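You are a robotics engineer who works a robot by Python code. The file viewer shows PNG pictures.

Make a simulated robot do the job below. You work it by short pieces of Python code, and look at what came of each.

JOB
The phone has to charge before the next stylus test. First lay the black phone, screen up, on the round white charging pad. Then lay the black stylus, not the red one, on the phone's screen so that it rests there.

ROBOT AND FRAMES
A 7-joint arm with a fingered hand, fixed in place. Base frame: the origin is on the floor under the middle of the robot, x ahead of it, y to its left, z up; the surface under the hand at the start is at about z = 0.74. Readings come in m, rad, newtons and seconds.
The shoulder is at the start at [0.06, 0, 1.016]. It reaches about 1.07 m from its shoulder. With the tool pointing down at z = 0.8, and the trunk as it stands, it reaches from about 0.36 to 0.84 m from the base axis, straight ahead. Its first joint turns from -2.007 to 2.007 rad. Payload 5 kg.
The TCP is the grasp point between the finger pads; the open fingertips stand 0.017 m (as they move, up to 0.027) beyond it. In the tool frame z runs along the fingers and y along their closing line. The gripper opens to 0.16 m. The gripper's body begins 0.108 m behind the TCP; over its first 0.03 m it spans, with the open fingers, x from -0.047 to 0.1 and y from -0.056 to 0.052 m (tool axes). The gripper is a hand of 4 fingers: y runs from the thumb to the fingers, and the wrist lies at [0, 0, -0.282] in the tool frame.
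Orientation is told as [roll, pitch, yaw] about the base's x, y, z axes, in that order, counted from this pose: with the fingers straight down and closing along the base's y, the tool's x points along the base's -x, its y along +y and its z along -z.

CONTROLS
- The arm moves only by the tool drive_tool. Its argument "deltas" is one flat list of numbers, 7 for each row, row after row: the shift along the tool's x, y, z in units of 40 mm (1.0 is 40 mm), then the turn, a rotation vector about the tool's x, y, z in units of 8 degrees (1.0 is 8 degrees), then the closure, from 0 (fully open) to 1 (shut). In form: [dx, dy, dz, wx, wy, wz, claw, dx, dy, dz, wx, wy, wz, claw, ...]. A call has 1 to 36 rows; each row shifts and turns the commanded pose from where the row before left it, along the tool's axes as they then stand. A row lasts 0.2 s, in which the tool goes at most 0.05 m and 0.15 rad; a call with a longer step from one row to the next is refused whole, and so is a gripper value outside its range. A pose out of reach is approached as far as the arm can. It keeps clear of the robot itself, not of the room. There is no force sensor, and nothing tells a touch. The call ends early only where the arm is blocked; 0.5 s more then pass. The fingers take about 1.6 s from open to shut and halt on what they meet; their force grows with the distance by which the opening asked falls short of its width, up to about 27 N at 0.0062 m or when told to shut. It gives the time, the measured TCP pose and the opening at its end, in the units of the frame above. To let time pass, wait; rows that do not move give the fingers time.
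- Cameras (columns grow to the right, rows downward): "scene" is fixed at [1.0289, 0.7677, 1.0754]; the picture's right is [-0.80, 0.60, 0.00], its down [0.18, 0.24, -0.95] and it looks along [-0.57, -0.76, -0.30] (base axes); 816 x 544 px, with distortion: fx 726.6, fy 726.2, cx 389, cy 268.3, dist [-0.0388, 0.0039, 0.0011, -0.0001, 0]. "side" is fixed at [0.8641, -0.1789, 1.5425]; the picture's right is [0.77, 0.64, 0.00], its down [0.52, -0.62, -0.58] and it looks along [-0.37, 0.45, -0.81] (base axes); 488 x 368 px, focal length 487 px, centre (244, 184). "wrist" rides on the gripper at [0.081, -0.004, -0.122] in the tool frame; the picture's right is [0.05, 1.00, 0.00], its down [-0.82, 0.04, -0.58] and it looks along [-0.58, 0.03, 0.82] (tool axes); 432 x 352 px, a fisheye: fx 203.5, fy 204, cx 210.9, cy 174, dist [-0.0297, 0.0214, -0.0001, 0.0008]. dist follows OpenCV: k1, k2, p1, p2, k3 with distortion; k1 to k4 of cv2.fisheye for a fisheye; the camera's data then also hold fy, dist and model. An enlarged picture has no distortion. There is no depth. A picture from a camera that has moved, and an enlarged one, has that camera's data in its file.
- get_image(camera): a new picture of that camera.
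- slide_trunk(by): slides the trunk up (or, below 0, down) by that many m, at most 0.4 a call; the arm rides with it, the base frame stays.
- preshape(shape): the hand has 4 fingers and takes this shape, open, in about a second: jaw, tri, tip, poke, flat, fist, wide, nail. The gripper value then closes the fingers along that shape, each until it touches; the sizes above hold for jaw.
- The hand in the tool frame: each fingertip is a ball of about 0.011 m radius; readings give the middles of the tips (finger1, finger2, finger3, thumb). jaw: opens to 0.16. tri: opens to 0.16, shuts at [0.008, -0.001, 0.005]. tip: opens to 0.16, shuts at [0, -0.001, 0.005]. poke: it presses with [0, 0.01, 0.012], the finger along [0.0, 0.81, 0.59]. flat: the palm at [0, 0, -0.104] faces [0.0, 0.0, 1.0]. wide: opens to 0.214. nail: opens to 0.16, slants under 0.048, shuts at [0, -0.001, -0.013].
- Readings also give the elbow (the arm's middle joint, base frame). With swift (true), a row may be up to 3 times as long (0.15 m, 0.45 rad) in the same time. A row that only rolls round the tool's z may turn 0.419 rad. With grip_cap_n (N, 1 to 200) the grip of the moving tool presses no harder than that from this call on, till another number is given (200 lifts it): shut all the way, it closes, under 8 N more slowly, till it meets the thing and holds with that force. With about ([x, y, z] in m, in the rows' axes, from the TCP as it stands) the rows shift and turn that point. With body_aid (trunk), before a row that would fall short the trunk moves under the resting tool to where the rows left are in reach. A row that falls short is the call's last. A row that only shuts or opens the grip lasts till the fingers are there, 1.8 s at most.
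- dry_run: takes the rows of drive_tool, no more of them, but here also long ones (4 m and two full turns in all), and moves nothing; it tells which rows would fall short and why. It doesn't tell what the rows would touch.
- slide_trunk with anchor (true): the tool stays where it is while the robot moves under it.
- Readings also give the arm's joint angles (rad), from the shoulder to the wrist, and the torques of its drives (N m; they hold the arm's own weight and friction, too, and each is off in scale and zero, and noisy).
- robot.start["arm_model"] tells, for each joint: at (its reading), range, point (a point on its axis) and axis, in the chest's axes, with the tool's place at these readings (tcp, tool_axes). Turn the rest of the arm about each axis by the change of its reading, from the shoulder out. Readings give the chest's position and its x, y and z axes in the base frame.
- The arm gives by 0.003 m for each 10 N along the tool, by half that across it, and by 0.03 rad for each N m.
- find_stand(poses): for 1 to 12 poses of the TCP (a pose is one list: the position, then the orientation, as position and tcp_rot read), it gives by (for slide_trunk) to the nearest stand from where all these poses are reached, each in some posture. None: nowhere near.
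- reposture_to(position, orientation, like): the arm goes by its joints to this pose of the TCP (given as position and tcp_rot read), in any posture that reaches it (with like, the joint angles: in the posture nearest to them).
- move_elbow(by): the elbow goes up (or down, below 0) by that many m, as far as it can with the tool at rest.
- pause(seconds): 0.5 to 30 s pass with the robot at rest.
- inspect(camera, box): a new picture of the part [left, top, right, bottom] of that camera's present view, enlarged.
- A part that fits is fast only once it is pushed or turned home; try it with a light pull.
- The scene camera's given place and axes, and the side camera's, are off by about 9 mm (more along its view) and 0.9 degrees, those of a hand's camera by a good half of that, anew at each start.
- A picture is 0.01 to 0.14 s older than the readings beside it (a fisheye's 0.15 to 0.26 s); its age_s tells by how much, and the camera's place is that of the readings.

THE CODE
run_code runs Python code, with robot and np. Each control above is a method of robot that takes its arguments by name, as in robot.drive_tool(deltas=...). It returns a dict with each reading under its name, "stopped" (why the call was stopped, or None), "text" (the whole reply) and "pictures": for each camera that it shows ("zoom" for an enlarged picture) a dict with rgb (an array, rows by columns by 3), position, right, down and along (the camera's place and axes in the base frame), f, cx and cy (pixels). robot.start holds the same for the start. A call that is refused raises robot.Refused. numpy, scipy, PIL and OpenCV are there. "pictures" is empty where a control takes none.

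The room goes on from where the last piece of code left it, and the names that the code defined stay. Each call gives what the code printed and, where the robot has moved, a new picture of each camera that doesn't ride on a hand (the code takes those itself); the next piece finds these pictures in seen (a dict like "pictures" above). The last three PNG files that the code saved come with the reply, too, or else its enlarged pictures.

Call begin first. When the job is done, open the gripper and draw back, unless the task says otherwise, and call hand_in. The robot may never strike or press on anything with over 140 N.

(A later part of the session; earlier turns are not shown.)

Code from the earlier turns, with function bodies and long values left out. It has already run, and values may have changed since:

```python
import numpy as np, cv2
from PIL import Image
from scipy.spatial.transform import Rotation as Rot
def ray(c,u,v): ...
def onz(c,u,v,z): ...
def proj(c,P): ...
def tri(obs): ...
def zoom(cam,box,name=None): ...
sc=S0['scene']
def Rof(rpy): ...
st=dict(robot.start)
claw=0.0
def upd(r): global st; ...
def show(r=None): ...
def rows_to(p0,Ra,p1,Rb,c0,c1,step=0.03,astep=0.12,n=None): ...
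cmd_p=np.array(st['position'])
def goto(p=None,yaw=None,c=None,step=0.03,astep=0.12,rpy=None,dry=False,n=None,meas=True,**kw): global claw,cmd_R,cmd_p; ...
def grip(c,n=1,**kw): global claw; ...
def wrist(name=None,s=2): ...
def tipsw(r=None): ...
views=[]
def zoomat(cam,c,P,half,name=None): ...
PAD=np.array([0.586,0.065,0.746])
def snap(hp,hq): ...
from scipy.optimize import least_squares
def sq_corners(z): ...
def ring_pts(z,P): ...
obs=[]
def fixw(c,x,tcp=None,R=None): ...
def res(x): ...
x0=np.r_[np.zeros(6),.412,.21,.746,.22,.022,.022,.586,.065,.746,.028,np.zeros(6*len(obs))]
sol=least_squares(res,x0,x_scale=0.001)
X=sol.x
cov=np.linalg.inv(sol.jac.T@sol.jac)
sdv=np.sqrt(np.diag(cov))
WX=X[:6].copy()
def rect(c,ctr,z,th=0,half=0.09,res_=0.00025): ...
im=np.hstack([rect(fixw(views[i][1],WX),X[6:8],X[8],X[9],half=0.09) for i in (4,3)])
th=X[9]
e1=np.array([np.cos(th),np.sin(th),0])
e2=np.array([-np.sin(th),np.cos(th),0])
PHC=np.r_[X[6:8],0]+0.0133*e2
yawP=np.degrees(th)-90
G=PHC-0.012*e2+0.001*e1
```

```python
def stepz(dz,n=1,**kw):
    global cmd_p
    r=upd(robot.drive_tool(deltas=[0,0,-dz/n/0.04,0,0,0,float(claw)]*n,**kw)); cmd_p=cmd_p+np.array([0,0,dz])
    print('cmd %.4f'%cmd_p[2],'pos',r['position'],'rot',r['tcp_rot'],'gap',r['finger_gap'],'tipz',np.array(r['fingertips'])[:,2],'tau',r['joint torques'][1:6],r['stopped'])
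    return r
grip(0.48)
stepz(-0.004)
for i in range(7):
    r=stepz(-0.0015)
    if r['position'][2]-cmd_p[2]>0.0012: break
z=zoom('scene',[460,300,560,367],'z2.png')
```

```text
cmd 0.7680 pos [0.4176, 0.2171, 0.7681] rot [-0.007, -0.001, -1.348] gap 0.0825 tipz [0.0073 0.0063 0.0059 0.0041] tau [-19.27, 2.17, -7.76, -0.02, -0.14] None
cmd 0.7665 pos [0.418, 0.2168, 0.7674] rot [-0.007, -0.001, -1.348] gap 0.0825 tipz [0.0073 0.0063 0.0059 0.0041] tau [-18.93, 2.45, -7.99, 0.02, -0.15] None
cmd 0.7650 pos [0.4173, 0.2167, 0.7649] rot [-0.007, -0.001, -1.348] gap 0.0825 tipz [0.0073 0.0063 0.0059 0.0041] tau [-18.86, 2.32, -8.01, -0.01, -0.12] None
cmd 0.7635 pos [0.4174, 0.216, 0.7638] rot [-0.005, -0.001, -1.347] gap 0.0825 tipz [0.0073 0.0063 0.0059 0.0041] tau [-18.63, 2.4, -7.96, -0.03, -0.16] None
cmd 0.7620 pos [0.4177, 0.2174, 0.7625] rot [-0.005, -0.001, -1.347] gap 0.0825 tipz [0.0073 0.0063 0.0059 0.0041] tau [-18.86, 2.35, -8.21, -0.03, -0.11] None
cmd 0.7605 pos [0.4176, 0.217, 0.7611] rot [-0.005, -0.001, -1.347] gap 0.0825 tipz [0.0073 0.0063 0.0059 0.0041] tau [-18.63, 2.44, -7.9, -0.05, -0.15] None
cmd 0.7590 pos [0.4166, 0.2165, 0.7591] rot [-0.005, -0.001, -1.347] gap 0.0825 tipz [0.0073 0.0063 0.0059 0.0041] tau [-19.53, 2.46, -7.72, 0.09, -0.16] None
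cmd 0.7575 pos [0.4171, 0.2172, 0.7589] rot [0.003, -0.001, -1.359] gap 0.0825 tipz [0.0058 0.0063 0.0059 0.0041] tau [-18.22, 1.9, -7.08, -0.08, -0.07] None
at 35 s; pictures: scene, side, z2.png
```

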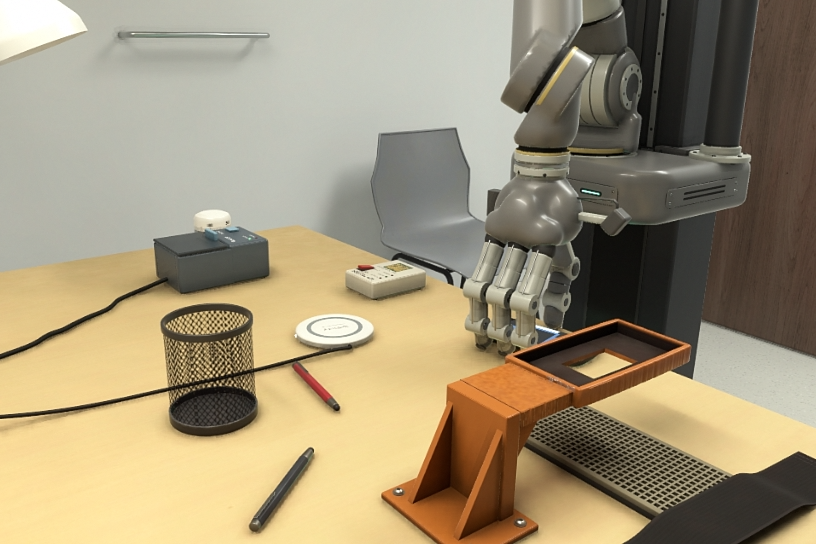

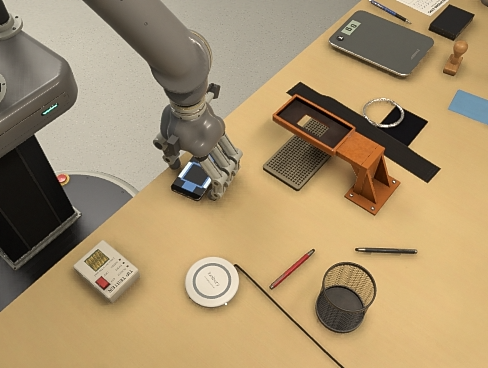

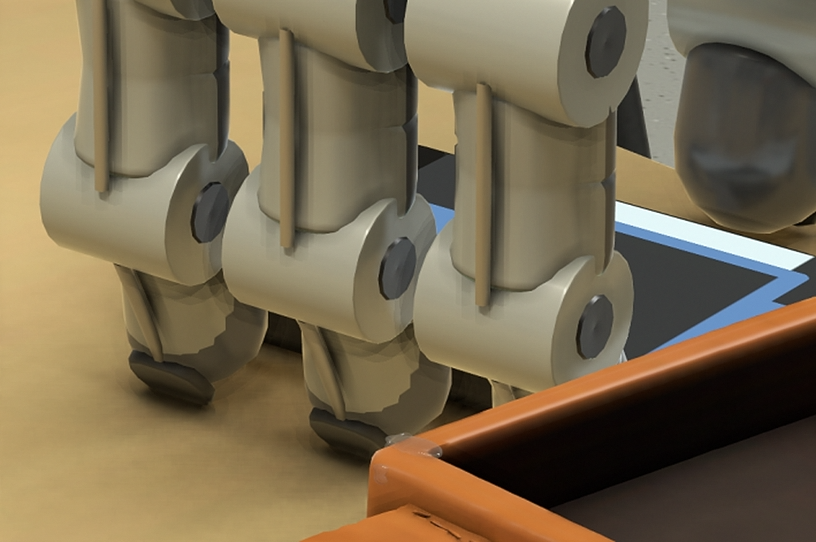

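```python
stepz(0.0015)
r=upd(robot.drive_tool(deltas=[0,0,0,-0.02/np.radians(8),0,0,claw],about=[0,0.048,0.017])); show()
print(tipsw())
z=zoom('scene',[460,300,580,380],'z1.png')
z=zoom('side',[150,125,250,215],'z3.png')
z=zoom('wrist',[130,70,300,210],'z2.png')
```

```text
cmd 0.7590 pos [0.4181, 0.2171, 0.7605] rot [0.002, 0.0, -1.354] gap 0.0829 tipz [0.0058 0.0063 0.0059 0.0041] tau [-18.55, 2.37, -7.54, 0.04, -0.18] None
t 36.7 pos [0.4177, 0.2173, 0.7589] rot [0.019, 0.0, -1.355] gap 0.0828 stop None
  tips [[0.03, 0.0513, 0.0058], [0.0004, 0.0517, 0.0063], [-0.0302, 0.0522, 0.0059], [-0.0004, -0.0544, 0.0041]]
  q [-0.195, 0.414, 0.396, 2.229, -0.482, 0.618, 0.464] tau [-0.22, -17.84, 2.34, -7.32, -0.05, -0.08, 0.01] elbow [0.2419, 0.051, 1.357]
[[0.4615 0.2576 0.7541]
 [0.4682 0.2288 0.7536]
 [0.4753 0.199  0.754 ]
 [0.3647 0.2053 0.7538]]
at 37 s; pictures: scene, side, z1.png, z3.png, z2.png
```

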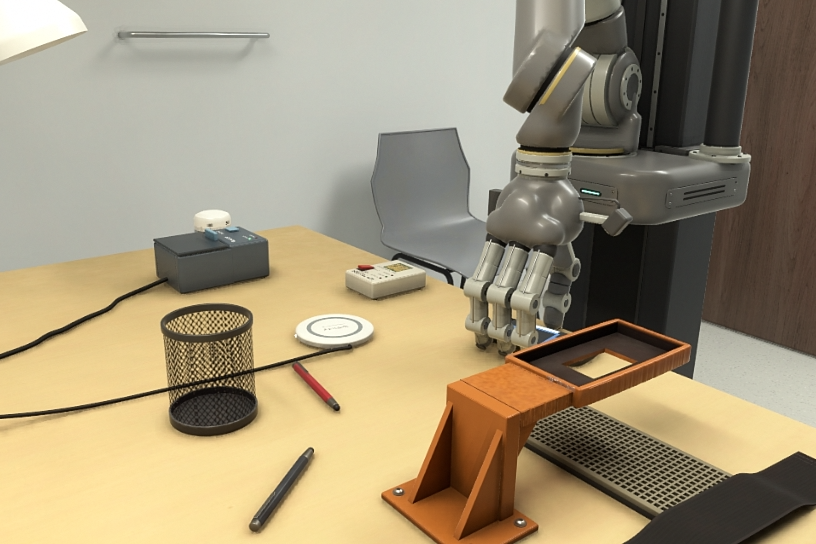

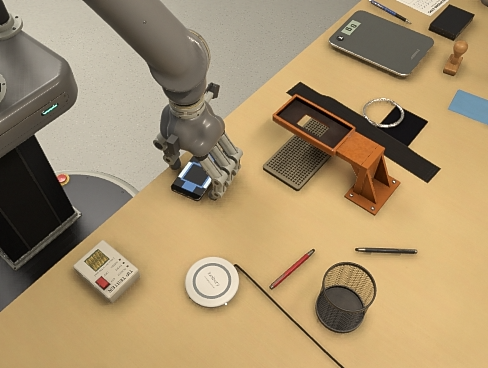

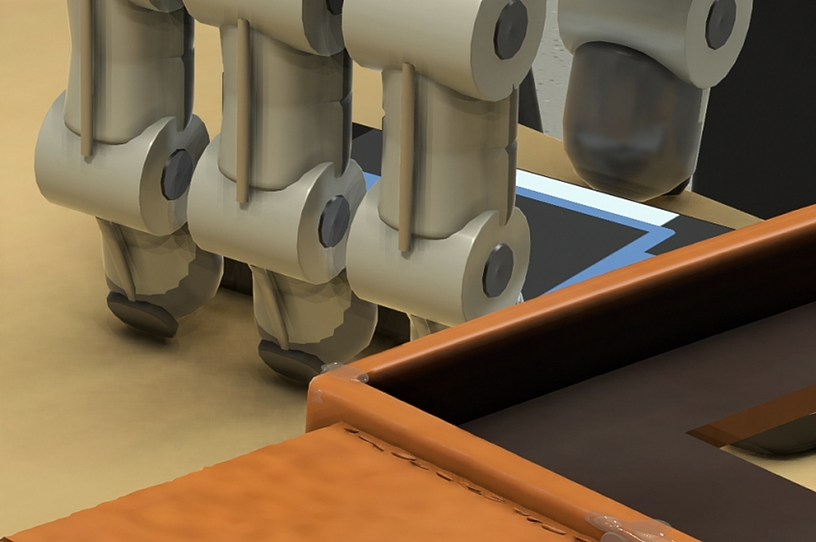

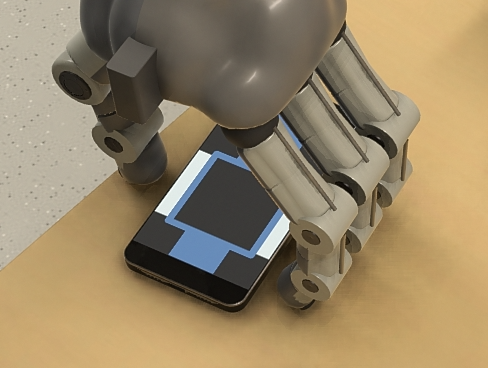

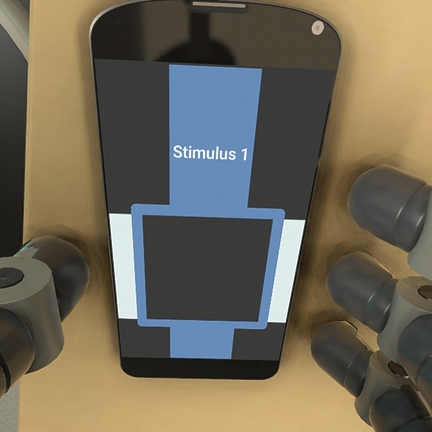

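```python
r=upd(robot.drive_tool(deltas=[-0.003/0.04,0,0,0,0,0,claw])); 
r=grip(0.56,grip_cap_n=14); show()
r=grip(0.70,grip_cap_n=14); r=grip(0.70,n=3); show()
print(tipsw())
z=zoom('scene',[460,300,580,380],'z1.png')
z=zoom('side',[150,125,250,215],'z3.png')
zg=zoom('wrist',[130,70,300,210],'z2.png')
```

```text
t 38.5 pos [0.4177, 0.2134, 0.7582] rot [0.021, -0.004, -1.355] gap 0.0692 stop None
  tips [[0.0299, 0.0451, 0.0071], [0.0, 0.0455, 0.0069], [-0.03, 0.0459, 0.0069], [0.0, -0.0469, 0.0039]]
  q [-0.187, 0.408, 0.394, 2.236, -0.48, 0.614, 0.457] tau [0.02, -17.71, 2.66, -7.57, 0.09, 0.06, -0.09] elbow [0.2371, 0.0507, 1.3596]
t 40.4 pos [0.4176, 0.2135, 0.7581] rot [0.019, -0.001, -1.355] gap 0.0614 stop None
  tips [[0.03, 0.0402, 0.0058], [-0.0004, 0.0414, 0.0068], [-0.0297, 0.0413, 0.0057], [0.0005, -0.0428, 0.0038]]
  q [-0.185, 0.41, 0.396, 2.232, -0.48, 0.618, 0.454] tau [-0.25, -18.15, 2.2, -7.62, -0.08, -0.31, -0.03] elbow [0.2442, 0.0509, 1.3577]
[[0.4505 0.2514 0.753 ]
 [0.4582 0.222  0.7521]
 [0.4644 0.1933 0.7532]
 [0.3758 0.2048 0.7535]]
at 40 s; pictures: scene, side, z1.png, z3.png, z2.png
```

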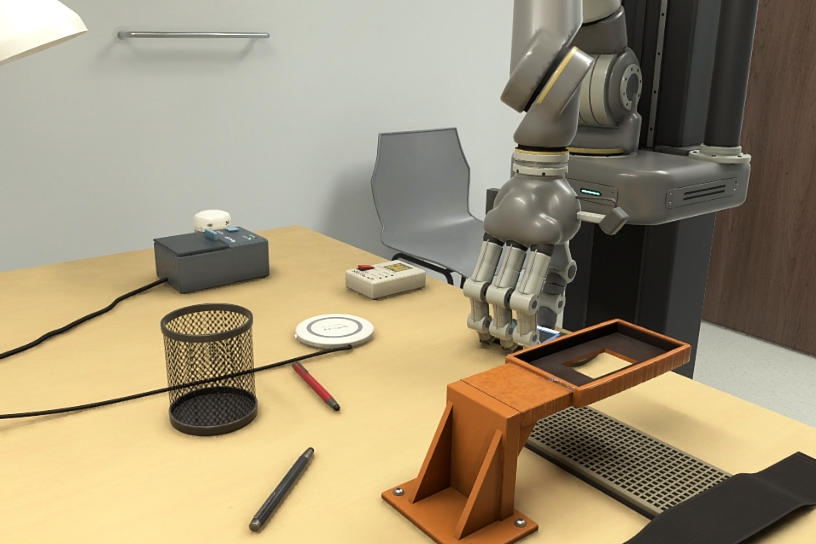

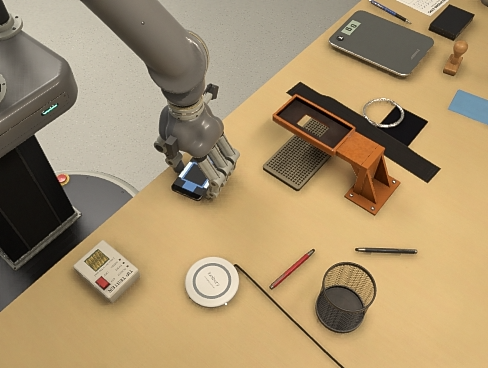

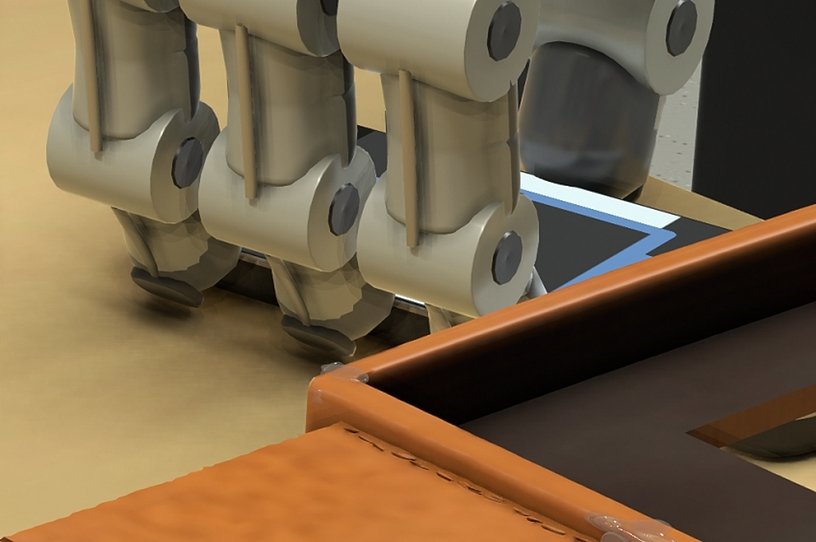

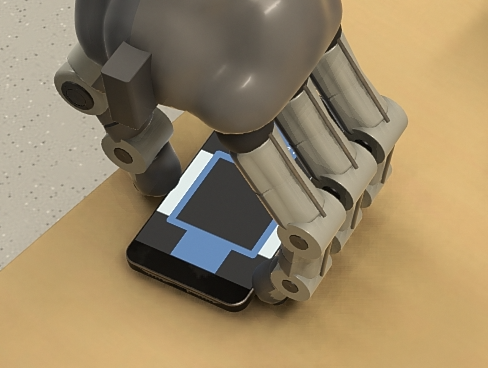

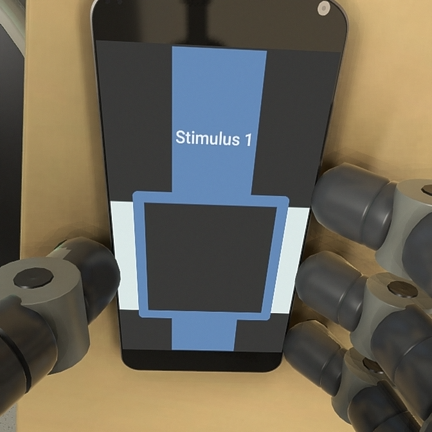

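```python
def sq_tool(z):
    # pose of the screen's dark square in the tool frame
    cr=sq_corners(z); A=fixw(dict(z,R=Rof(st['tcp_rot'])),WX); R=Rof(st['tcp_rot']); p=np.array(st['position'])
    m=cr.mean(0); cr=cr[np.argsort(np.arctan2(cr[:,1]-m[1],cr[:,0]-m[0]))]
    h=0.02155; L=np.array([[h,-h,0],[h,h,0],[-h,h,0],[-h,-h,0]])
    f=lambda x:(proj(A,p+(x[:3]+Rot.from_rotvec(x[3:]).apply(L))@R.T)-cr).ravel()
    s=least_squares(f,[0,0,0.01,0,0,0],x_scale=[.001]*3+[.01]*3)
    return s.x,cr
print(*sq_tool(zg))
cmd_p=np.array(st['position'])
stepz(0.005,n=4); grip(claw,n=3)
z=zoom('wrist',[130,70,300,210],'z2.png'); print(*sq_tool(z)); show()
z=zoom('scene',[460,300,580,380],'z1.png')
z=zoom('side',[150,125,250,215],'z3.png')
```

```text
[ 0.0029  0.0007  0.0093  0.0165  0.008  -0.0038] [[143.1737 201.606 ]
 [276.9436 206.225 ]
 [260.9168 312.7025]
 [147.4422 309.9088]]
cmd 0.7631 pos [0.4185, 0.2143, 0.7636] rot [0.022, -0.001, -1.355] gap 0.0536 tipz [0.0063 0.0061 0.0062 0.0034] tau [-18.12, 2.62, -8.17, 0.07, -0.12] None
[-1.2177  0.5491  5.2508  1.0855  0.4105 -0.6244] [[243.5911 131.7025]
 [244.7264 130.679 ]
 [245.3272 130.9973]
 [244.0165 136.1395]]
t 42.8 pos [0.4186, 0.2148, 0.7651] rot [0.022, -0.001, -1.355] gap 0.0444 stop None
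  tips [[0.0298, 0.0329, 0.0057], [0.0002, 0.033, 0.0055], [-0.0304, 0.0327, 0.0062], [0.0006, -0.0318, 0.0037]]
  q [-0.182, 0.396, 0.403, 2.232, -0.475, 0.63, 0.445] tau [-0.08, -16.76, 2.54, -6.38, 0.22, 0.27, -0.07] elbow [0.2405, 0.0458, 1.3592]
at 43 s; pictures: scene, side, z2.png, z1.png, z3.png
```

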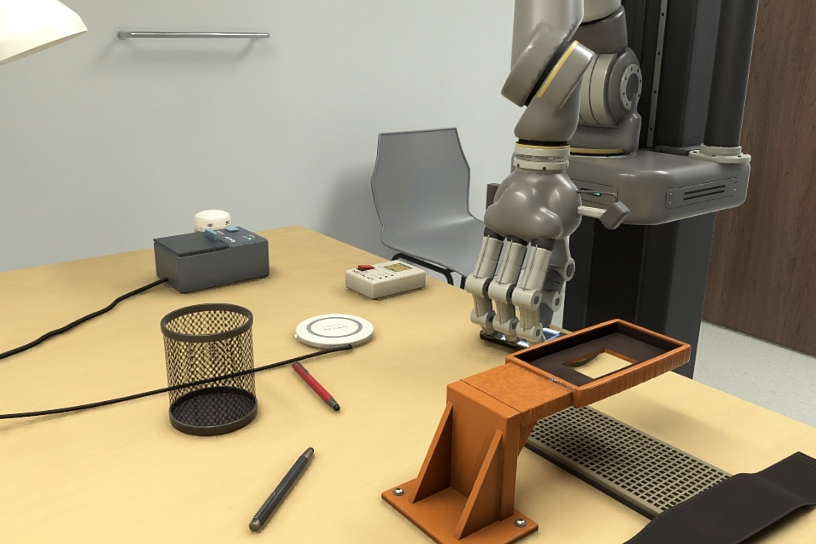

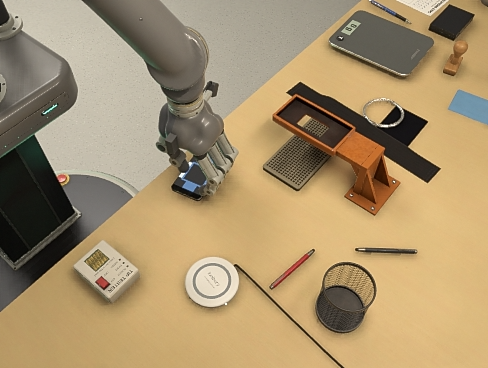

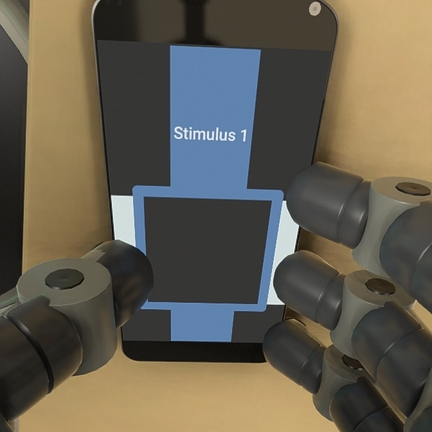

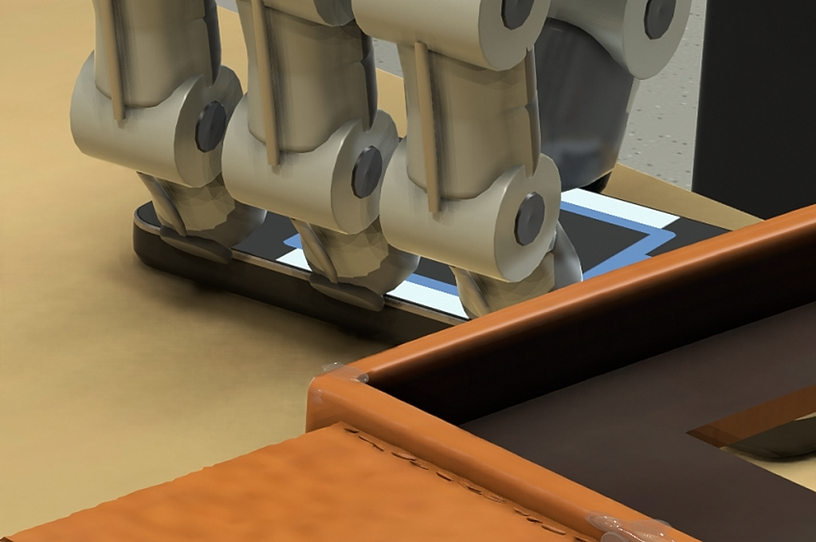

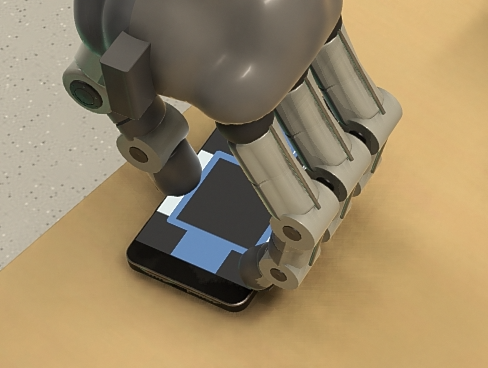

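```python
stepz(0.01,n=2)
goto([0.45,0.2,0.90],yaw=-77,c=0.6)
# side-on to the scene camera, near its height
goto([0.70,0.36,1.0],yaw=53.0+0,c=0.6,dry=True)
goto([0.70,0.36,1.0],yaw=-127.0,c=0.6,dry=True)
```

```text
cmd 0.7731 pos [0.4183, 0.2133, 0.7736] rot [0.022, 0.001, -1.355] gap 0.0485 tipz [0.0054 0.0059 0.0057 0.0039] tau [-18.39, 2.64, -8.08, 0.04, -0.05] None
every row is in reach
fingertips at the last pose, as now bent (base frame): [[0.647, 0.362, 0.992], [0.666, 0.386, 0.992], [0.684, 0.41, 0.992], [0.734, 0.334, 0.994]]
every row is in reach
fingertips at the last pose, as now bent (base frame): [[0.75, 0.36, 0.993], [0.732, 0.336, 0.993], [0.714, 0.312, 0.993], [0.664, 0.387, 0.994]]
at 45 s; pictures: scene, side
```

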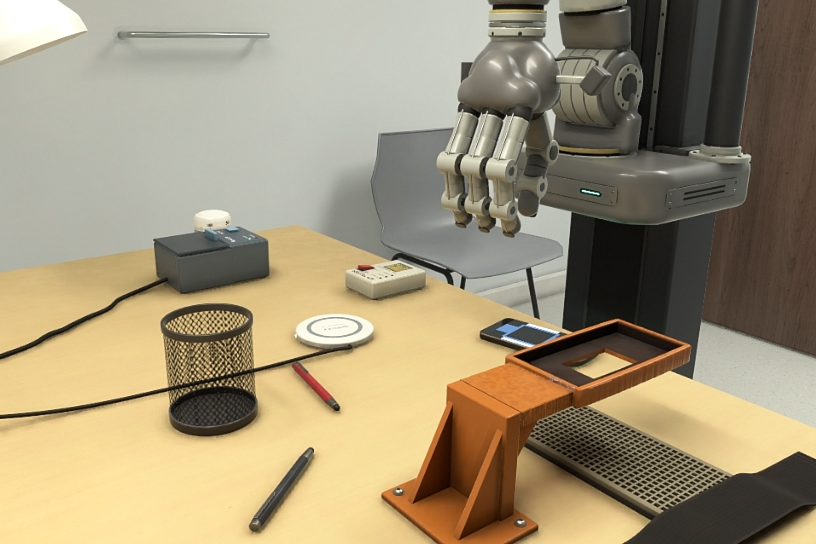

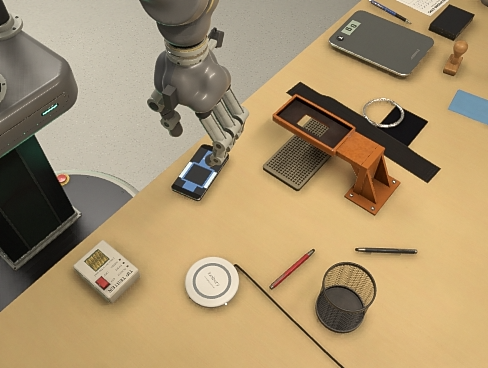

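```python
goto([0.55,0.22,1.03],yaw=-100,c=0.6)
goto([0.62,0.26,1.04],yaw=-128.9,c=0.6); show()
def prof():
    P=np.array(st['position'])+[0,0,0.005]
    u,v=proj(sc,P)[0]
    return zoom('scene',[int(u-90),max(0,int(v-60)),int(u+90),max(0,int(v-60))+120])
ims=[]; profs={}
for shp,cs in (('jaw',[0.6,0.2]),('tri',[0.6]),('nail',[0.6,0.7,0.9])):
    if shp!='jaw': upd(robot.preshape(shape=shp)); claw=0
    for c in cs:
        r=grip(c); grip(c,n=2); print(shp,c,st['finger_gap'],st['fingertips']); z=prof(); z['tips']=tipsw(); profs[shp,c]=z; ims.append(z['rgb'])
Image.fromarray(np.vstack([np.hstack(ims[0:2]),np.hstack(ims[2:4]),np.hstack(ims[4:6])])).save('a.png')
```

```text
t 48.0 pos [0.6205, 0.2584, 1.0396] rot [0.002, -0.007, -2.25] gap 0.0639 stop None
  tips [[0.0299, 0.042, 0.0058], [0.0001, 0.042, 0.0059], [-0.0303, 0.0412, 0.0062], [-0.0003, -0.045, 0.0041]]
  q [-0.234, 0.527, 0.321, 1.192, -0.702, 1.745, 0.677] tau [-0.25, -26.81, 2.9, -12.49, 0.06, -0.1, 0.0] elbow [0.2802, 0.0648, 1.332]
jaw 0.6 0.0639 [[0.0299, 0.042, 0.0058], [0.0001, 0.042, 0.0059], [-0.0303, 0.0412, 0.0062], [-0.0003, -0.045, 0.0041]]
jaw 0.2 0.1278 [[0.0298, 0.0737, 0.0067], [-0.0008, 0.0738, 0.0069], [-0.0303, 0.0743, 0.0078], [0.0002, -0.078, 0.0045]]
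tri 0.6 0.064 [[0.0297, 0.0417, 0.0058], [0.0004, 0.0425, 0.0059], [-0.0291, 0.1251, -0.0149], [0.0001, -0.0452, 0.0041]]
nail 0.6 0.0634 [[0.0301, 0.1238, -0.0138], [0.0001, 0.0419, 0.0016], [-0.0302, 0.1232, -0.0151], [0.0002, -0.0448, -0.0024]]
nail 0.7 0.0482 [[0.0301, 0.1238, -0.0138], [-0.0002, 0.0339, -0.0126], [-0.0289, 0.1235, -0.0132], [-0.0005, -0.0369, -0.0138]]
nail 0.9 0.0157 [[0.0301, 0.1156, -0.007], [-0.0004, 0.0176, -0.0121], [-0.0289, 0.1235, -0.0132], [-0.0003, -0.0214, -0.014]]
at 63 s; pictures: scene, side, a.png
```

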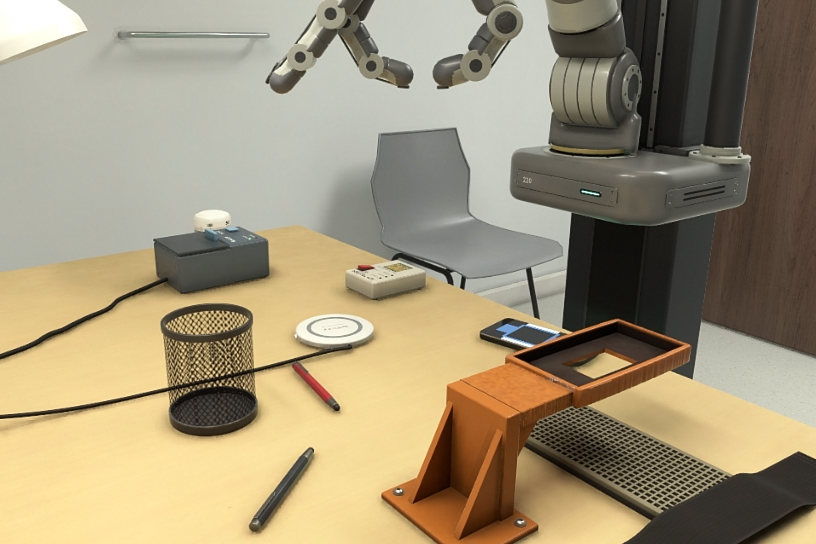

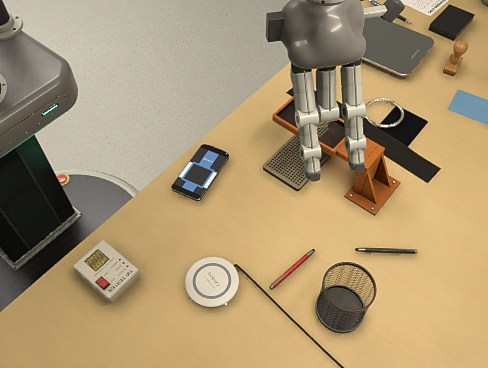

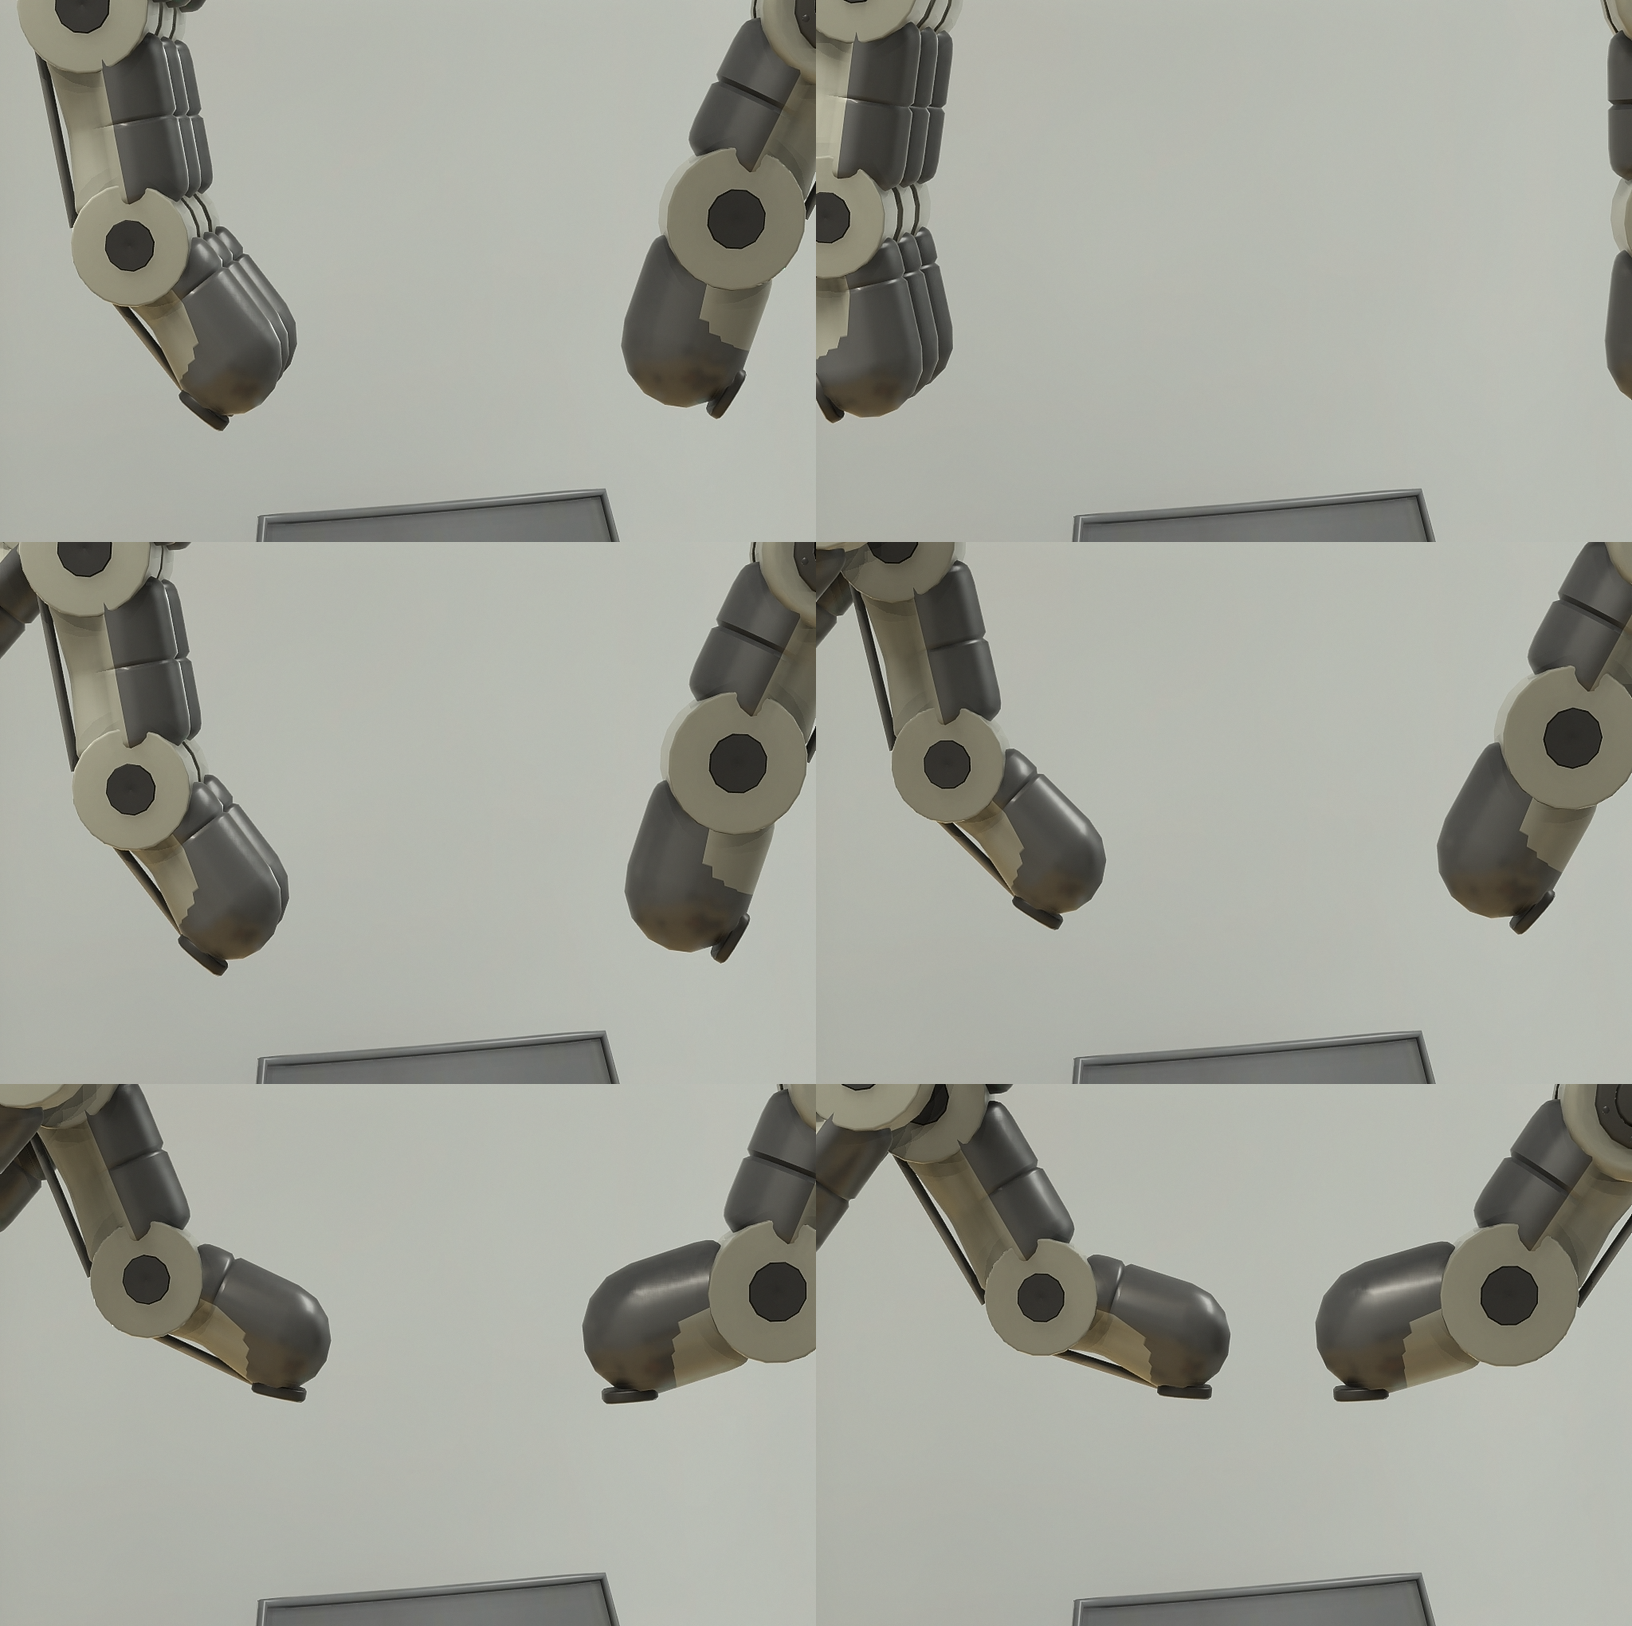

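```python
def prof2(yoff):
    P=np.array(st['position'])+Rof(st['tcp_rot'])@[0,yoff,0]
    u,v=proj(sc,P)[0]
    return zoom('scene',[int(u-68),max(0,int(v-45)),int(u+68),max(0,int(v-45))+90])
ims=[]
for shp,c in (('wide',0.39),('jaw',0.19)):
    upd(robot.preshape(shape=shp)); claw=0
    r=grip(c); grip(c,n=2); print(shp,c,st['finger_gap'],st['fingertips'])
    ims.append(np.hstack([prof2(0.075)['rgb'],prof2(-0.075)['rgb']]))
Image.fromarray(np.vstack(ims)).save('a.png')
wA=wrist('w.png'); wA['R']=Rof(st['tcp_rot'])
```

```text
wide 0.39 0.1294 [[0.0299, 0.0755, 0.006], [-0.0005, 0.0757, 0.0062], [-0.03, 0.0756, 0.006], [-0.0005, -0.0779, 0.004]]
jaw 0.19 0.1294 [[0.0302, 0.0746, 0.0061], [0.0005, 0.0749, 0.0065], [-0.0299, 0.075, 0.0069], [-0.0002, -0.0774, 0.004]]
at 70 s; pictures: scene, side, a.png, w.png
```

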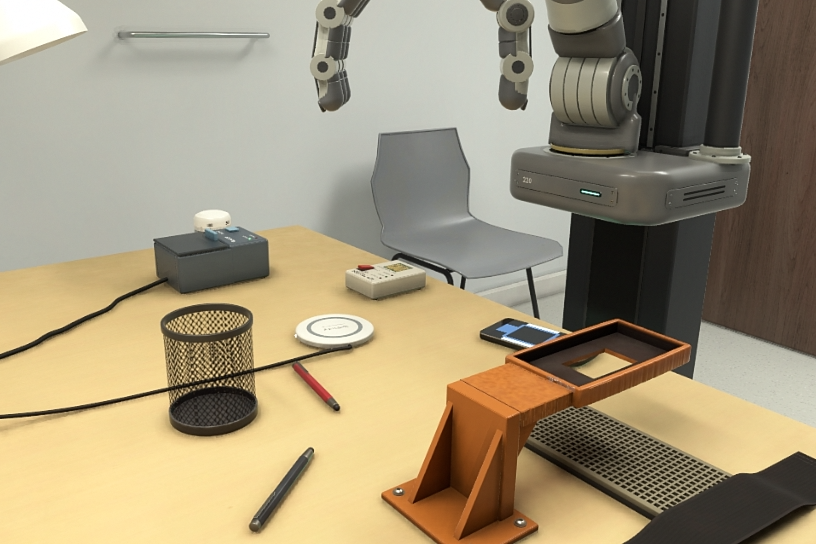

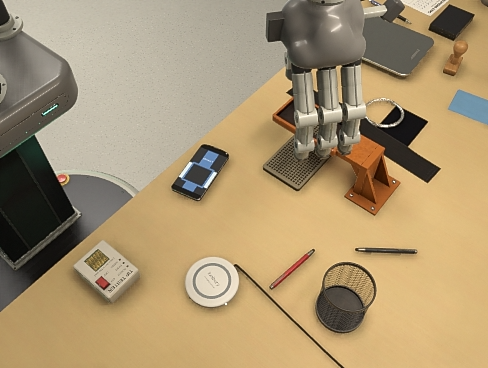

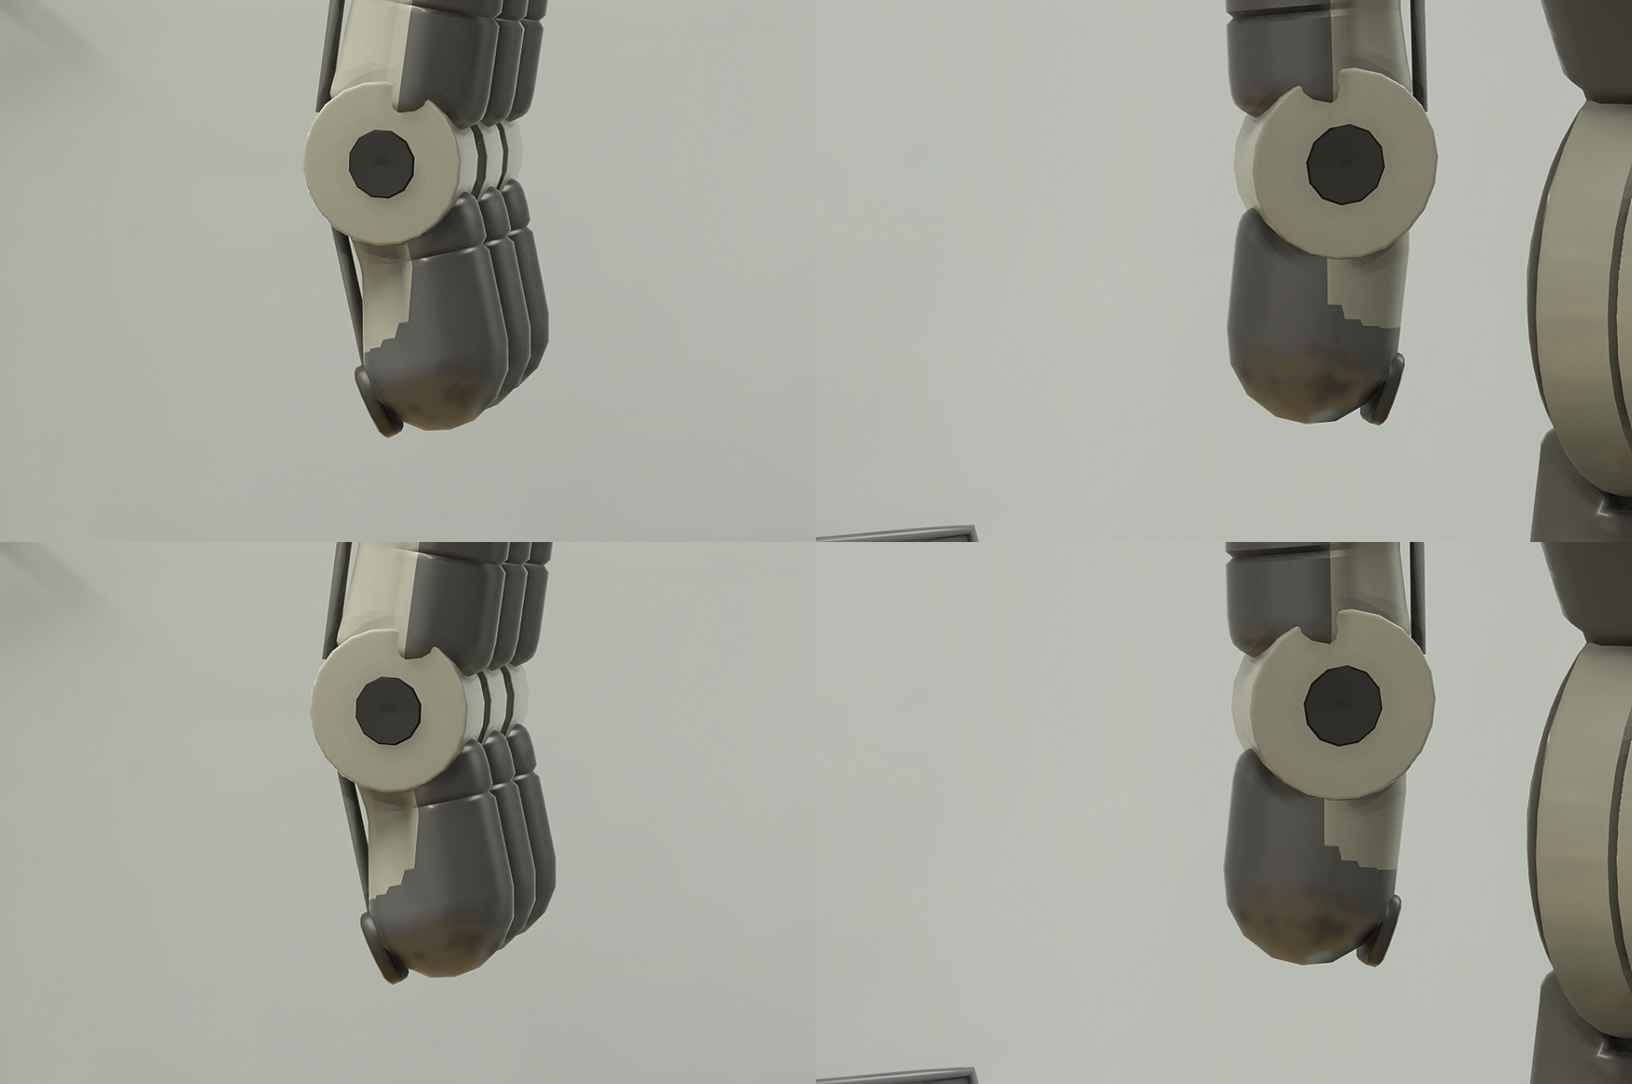

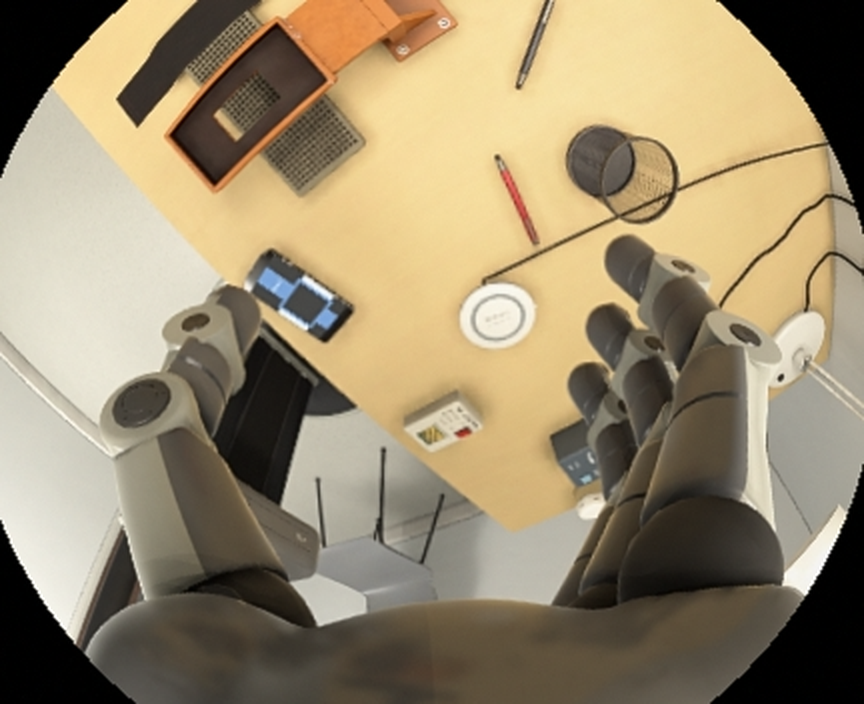

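```python
print('lamp',tri([(sc,60,30),(fixw(wA,WX),415,272)]))
goto([0.50,0.23,0.95],yaw=-150,c=0.05)
goto([PHC[0],PHC[1],0.82],yaw=np.degrees(th)-180,c=0.05); robot.pause(seconds=0.5); upd(robot.pause(seconds=0.5)); show()
w=wrist('w.png'); z=zoomat('wrist',w,np.r_[PHC[:2],0.749],60,'z1.png')
def sq_world(z,zz=0.7493):
    A=fixw(dict(z,R=Rof(st['tcp_rot'])),WX); cr=sq_corners(z); W=np.array([onz(A,*p,zz) for p in cr]); m=W.mean(0)
    a=np.arctan2(W[:,1]-m[1],W[:,0]-m[0]); ang=np.angle(np.exp(4j*(a-np.pi/4)).mean())/4
    return m,np.degrees(ang),np.linalg.norm(W-m,axis=1).mean()/np.sqrt(2)
print(sq_world(z), X[6:10])
```

```text
lamp (array([ 0.817 , -0.1254,  1.0967]), [0.005614950238481023, 0.0056149502384815605])
t 74.3 pos [0.4144, 0.2297, 0.8178] rot [0.0, 0.001, -2.919] gap 0.1508 stop None
  tips [[0.0295, 0.0866, 0.0064], [0.0004, 0.0874, 0.0074], [-0.0294, 0.0875, 0.0066], [-0.0002, -0.0895, 0.004]]
  q [-0.337, 0.279, 0.264, 2.178, -0.323, 0.81, 1.812] tau [-0.38, -17.82, 1.43, -9.22, -0.02, 0.0, -0.04] elbow [0.1912, 0.0574, 1.3777]
(array([0.4171, 0.2169, 0.7493]), np.float64(12.589911024916017), np.float64(0.021610561214628062)) [0.4167 0.2165 0.7496 0.2205]
at 74 s; pictures: scene, side, w.png, z1.png
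```

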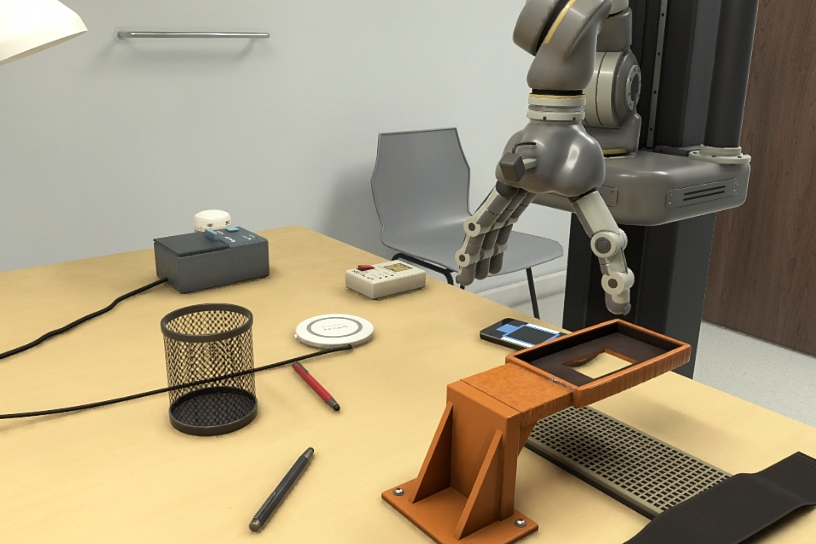

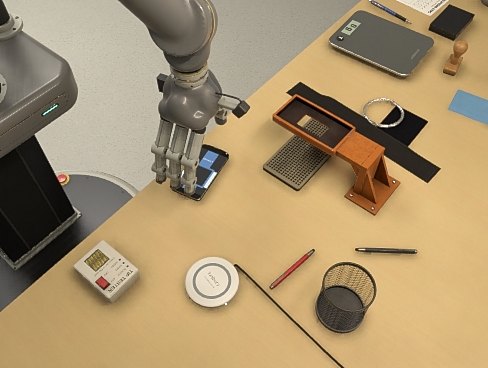

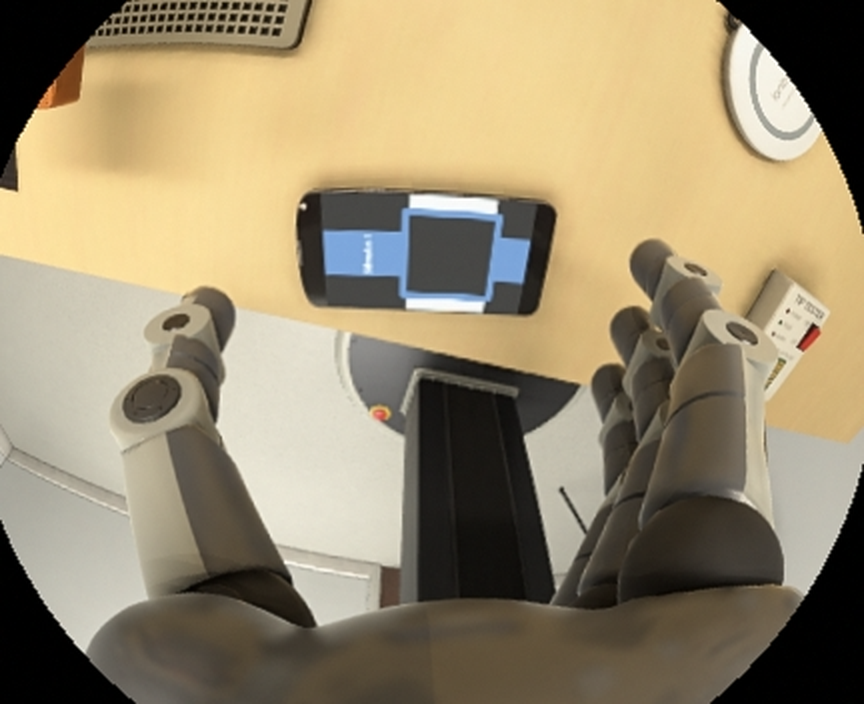

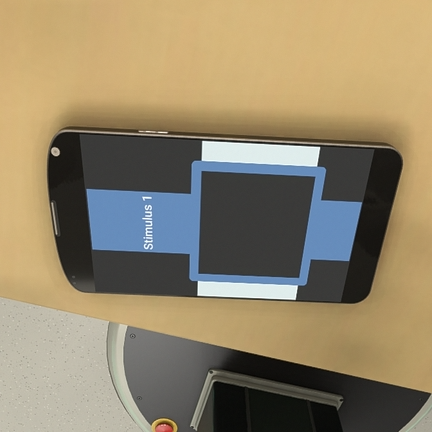

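```python
goto([PHC[0],PHC[1],0.775],step=0.015)
goto([PHC[0],PHC[1],0.763],step=0.006)
grip(0.11)
for i in range(5): stepz(-0.0015)
print(tipsw())
z=zoom('scene',[440,290,560,370],'z1.png')
z=zoom('side',[140,115,260,215],'z3.png')
w=wrist('w.png')
```

```text
cmd 0.7615 pos [0.4136, 0.2304, 0.7611] rot [0.001, 0.0, -2.926] gap 0.1418 tipz [0.0066 0.0057 0.0061 0.0046] tau [-19.6, 1.6, -7.95, -0.03, -0.04] None
cmd 0.7600 pos [0.4141, 0.2307, 0.7604] rot [0.001, 0.0, -2.926] gap 0.1418 tipz [0.0066 0.0057 0.0061 0.0046] tau [-19.41, 1.67, -7.8, -0.04, -0.06] None
cmd 0.7585 pos [0.4134, 0.2306, 0.7578] rot [0.001, 0.0, -2.926] gap 0.1418 tipz [0.0066 0.0057 0.0061 0.0046] tau [-19.41, 1.5, -7.85, -0.04, -0.11] None
cmd 0.7570 pos [0.4143, 0.2308, 0.7576] rot [0.001, 0.0, -2.926] gap 0.1418 tipz [0.0066 0.0057 0.0061 0.0046] tau [-19.78, 1.51, -8.17, -0.1, -0.03] None
cmd 0.7555 pos [0.4139, 0.2303, 0.7572] rot [0.003, 0.002, -2.925] gap 0.1418 tipz [0.0058 0.0057 0.0061 0.0046] tau [-18.02, 1.41, -7.41, -0.03, 0.08] None
[[0.4614 0.1561 0.7517]
 [0.4321 0.1501 0.7517]
 [0.4019 0.1438 0.7513]
 [0.3951 0.3122 0.7523]]
at 81 s; pictures: scene, side, z1.png, z3.png, w.png
```

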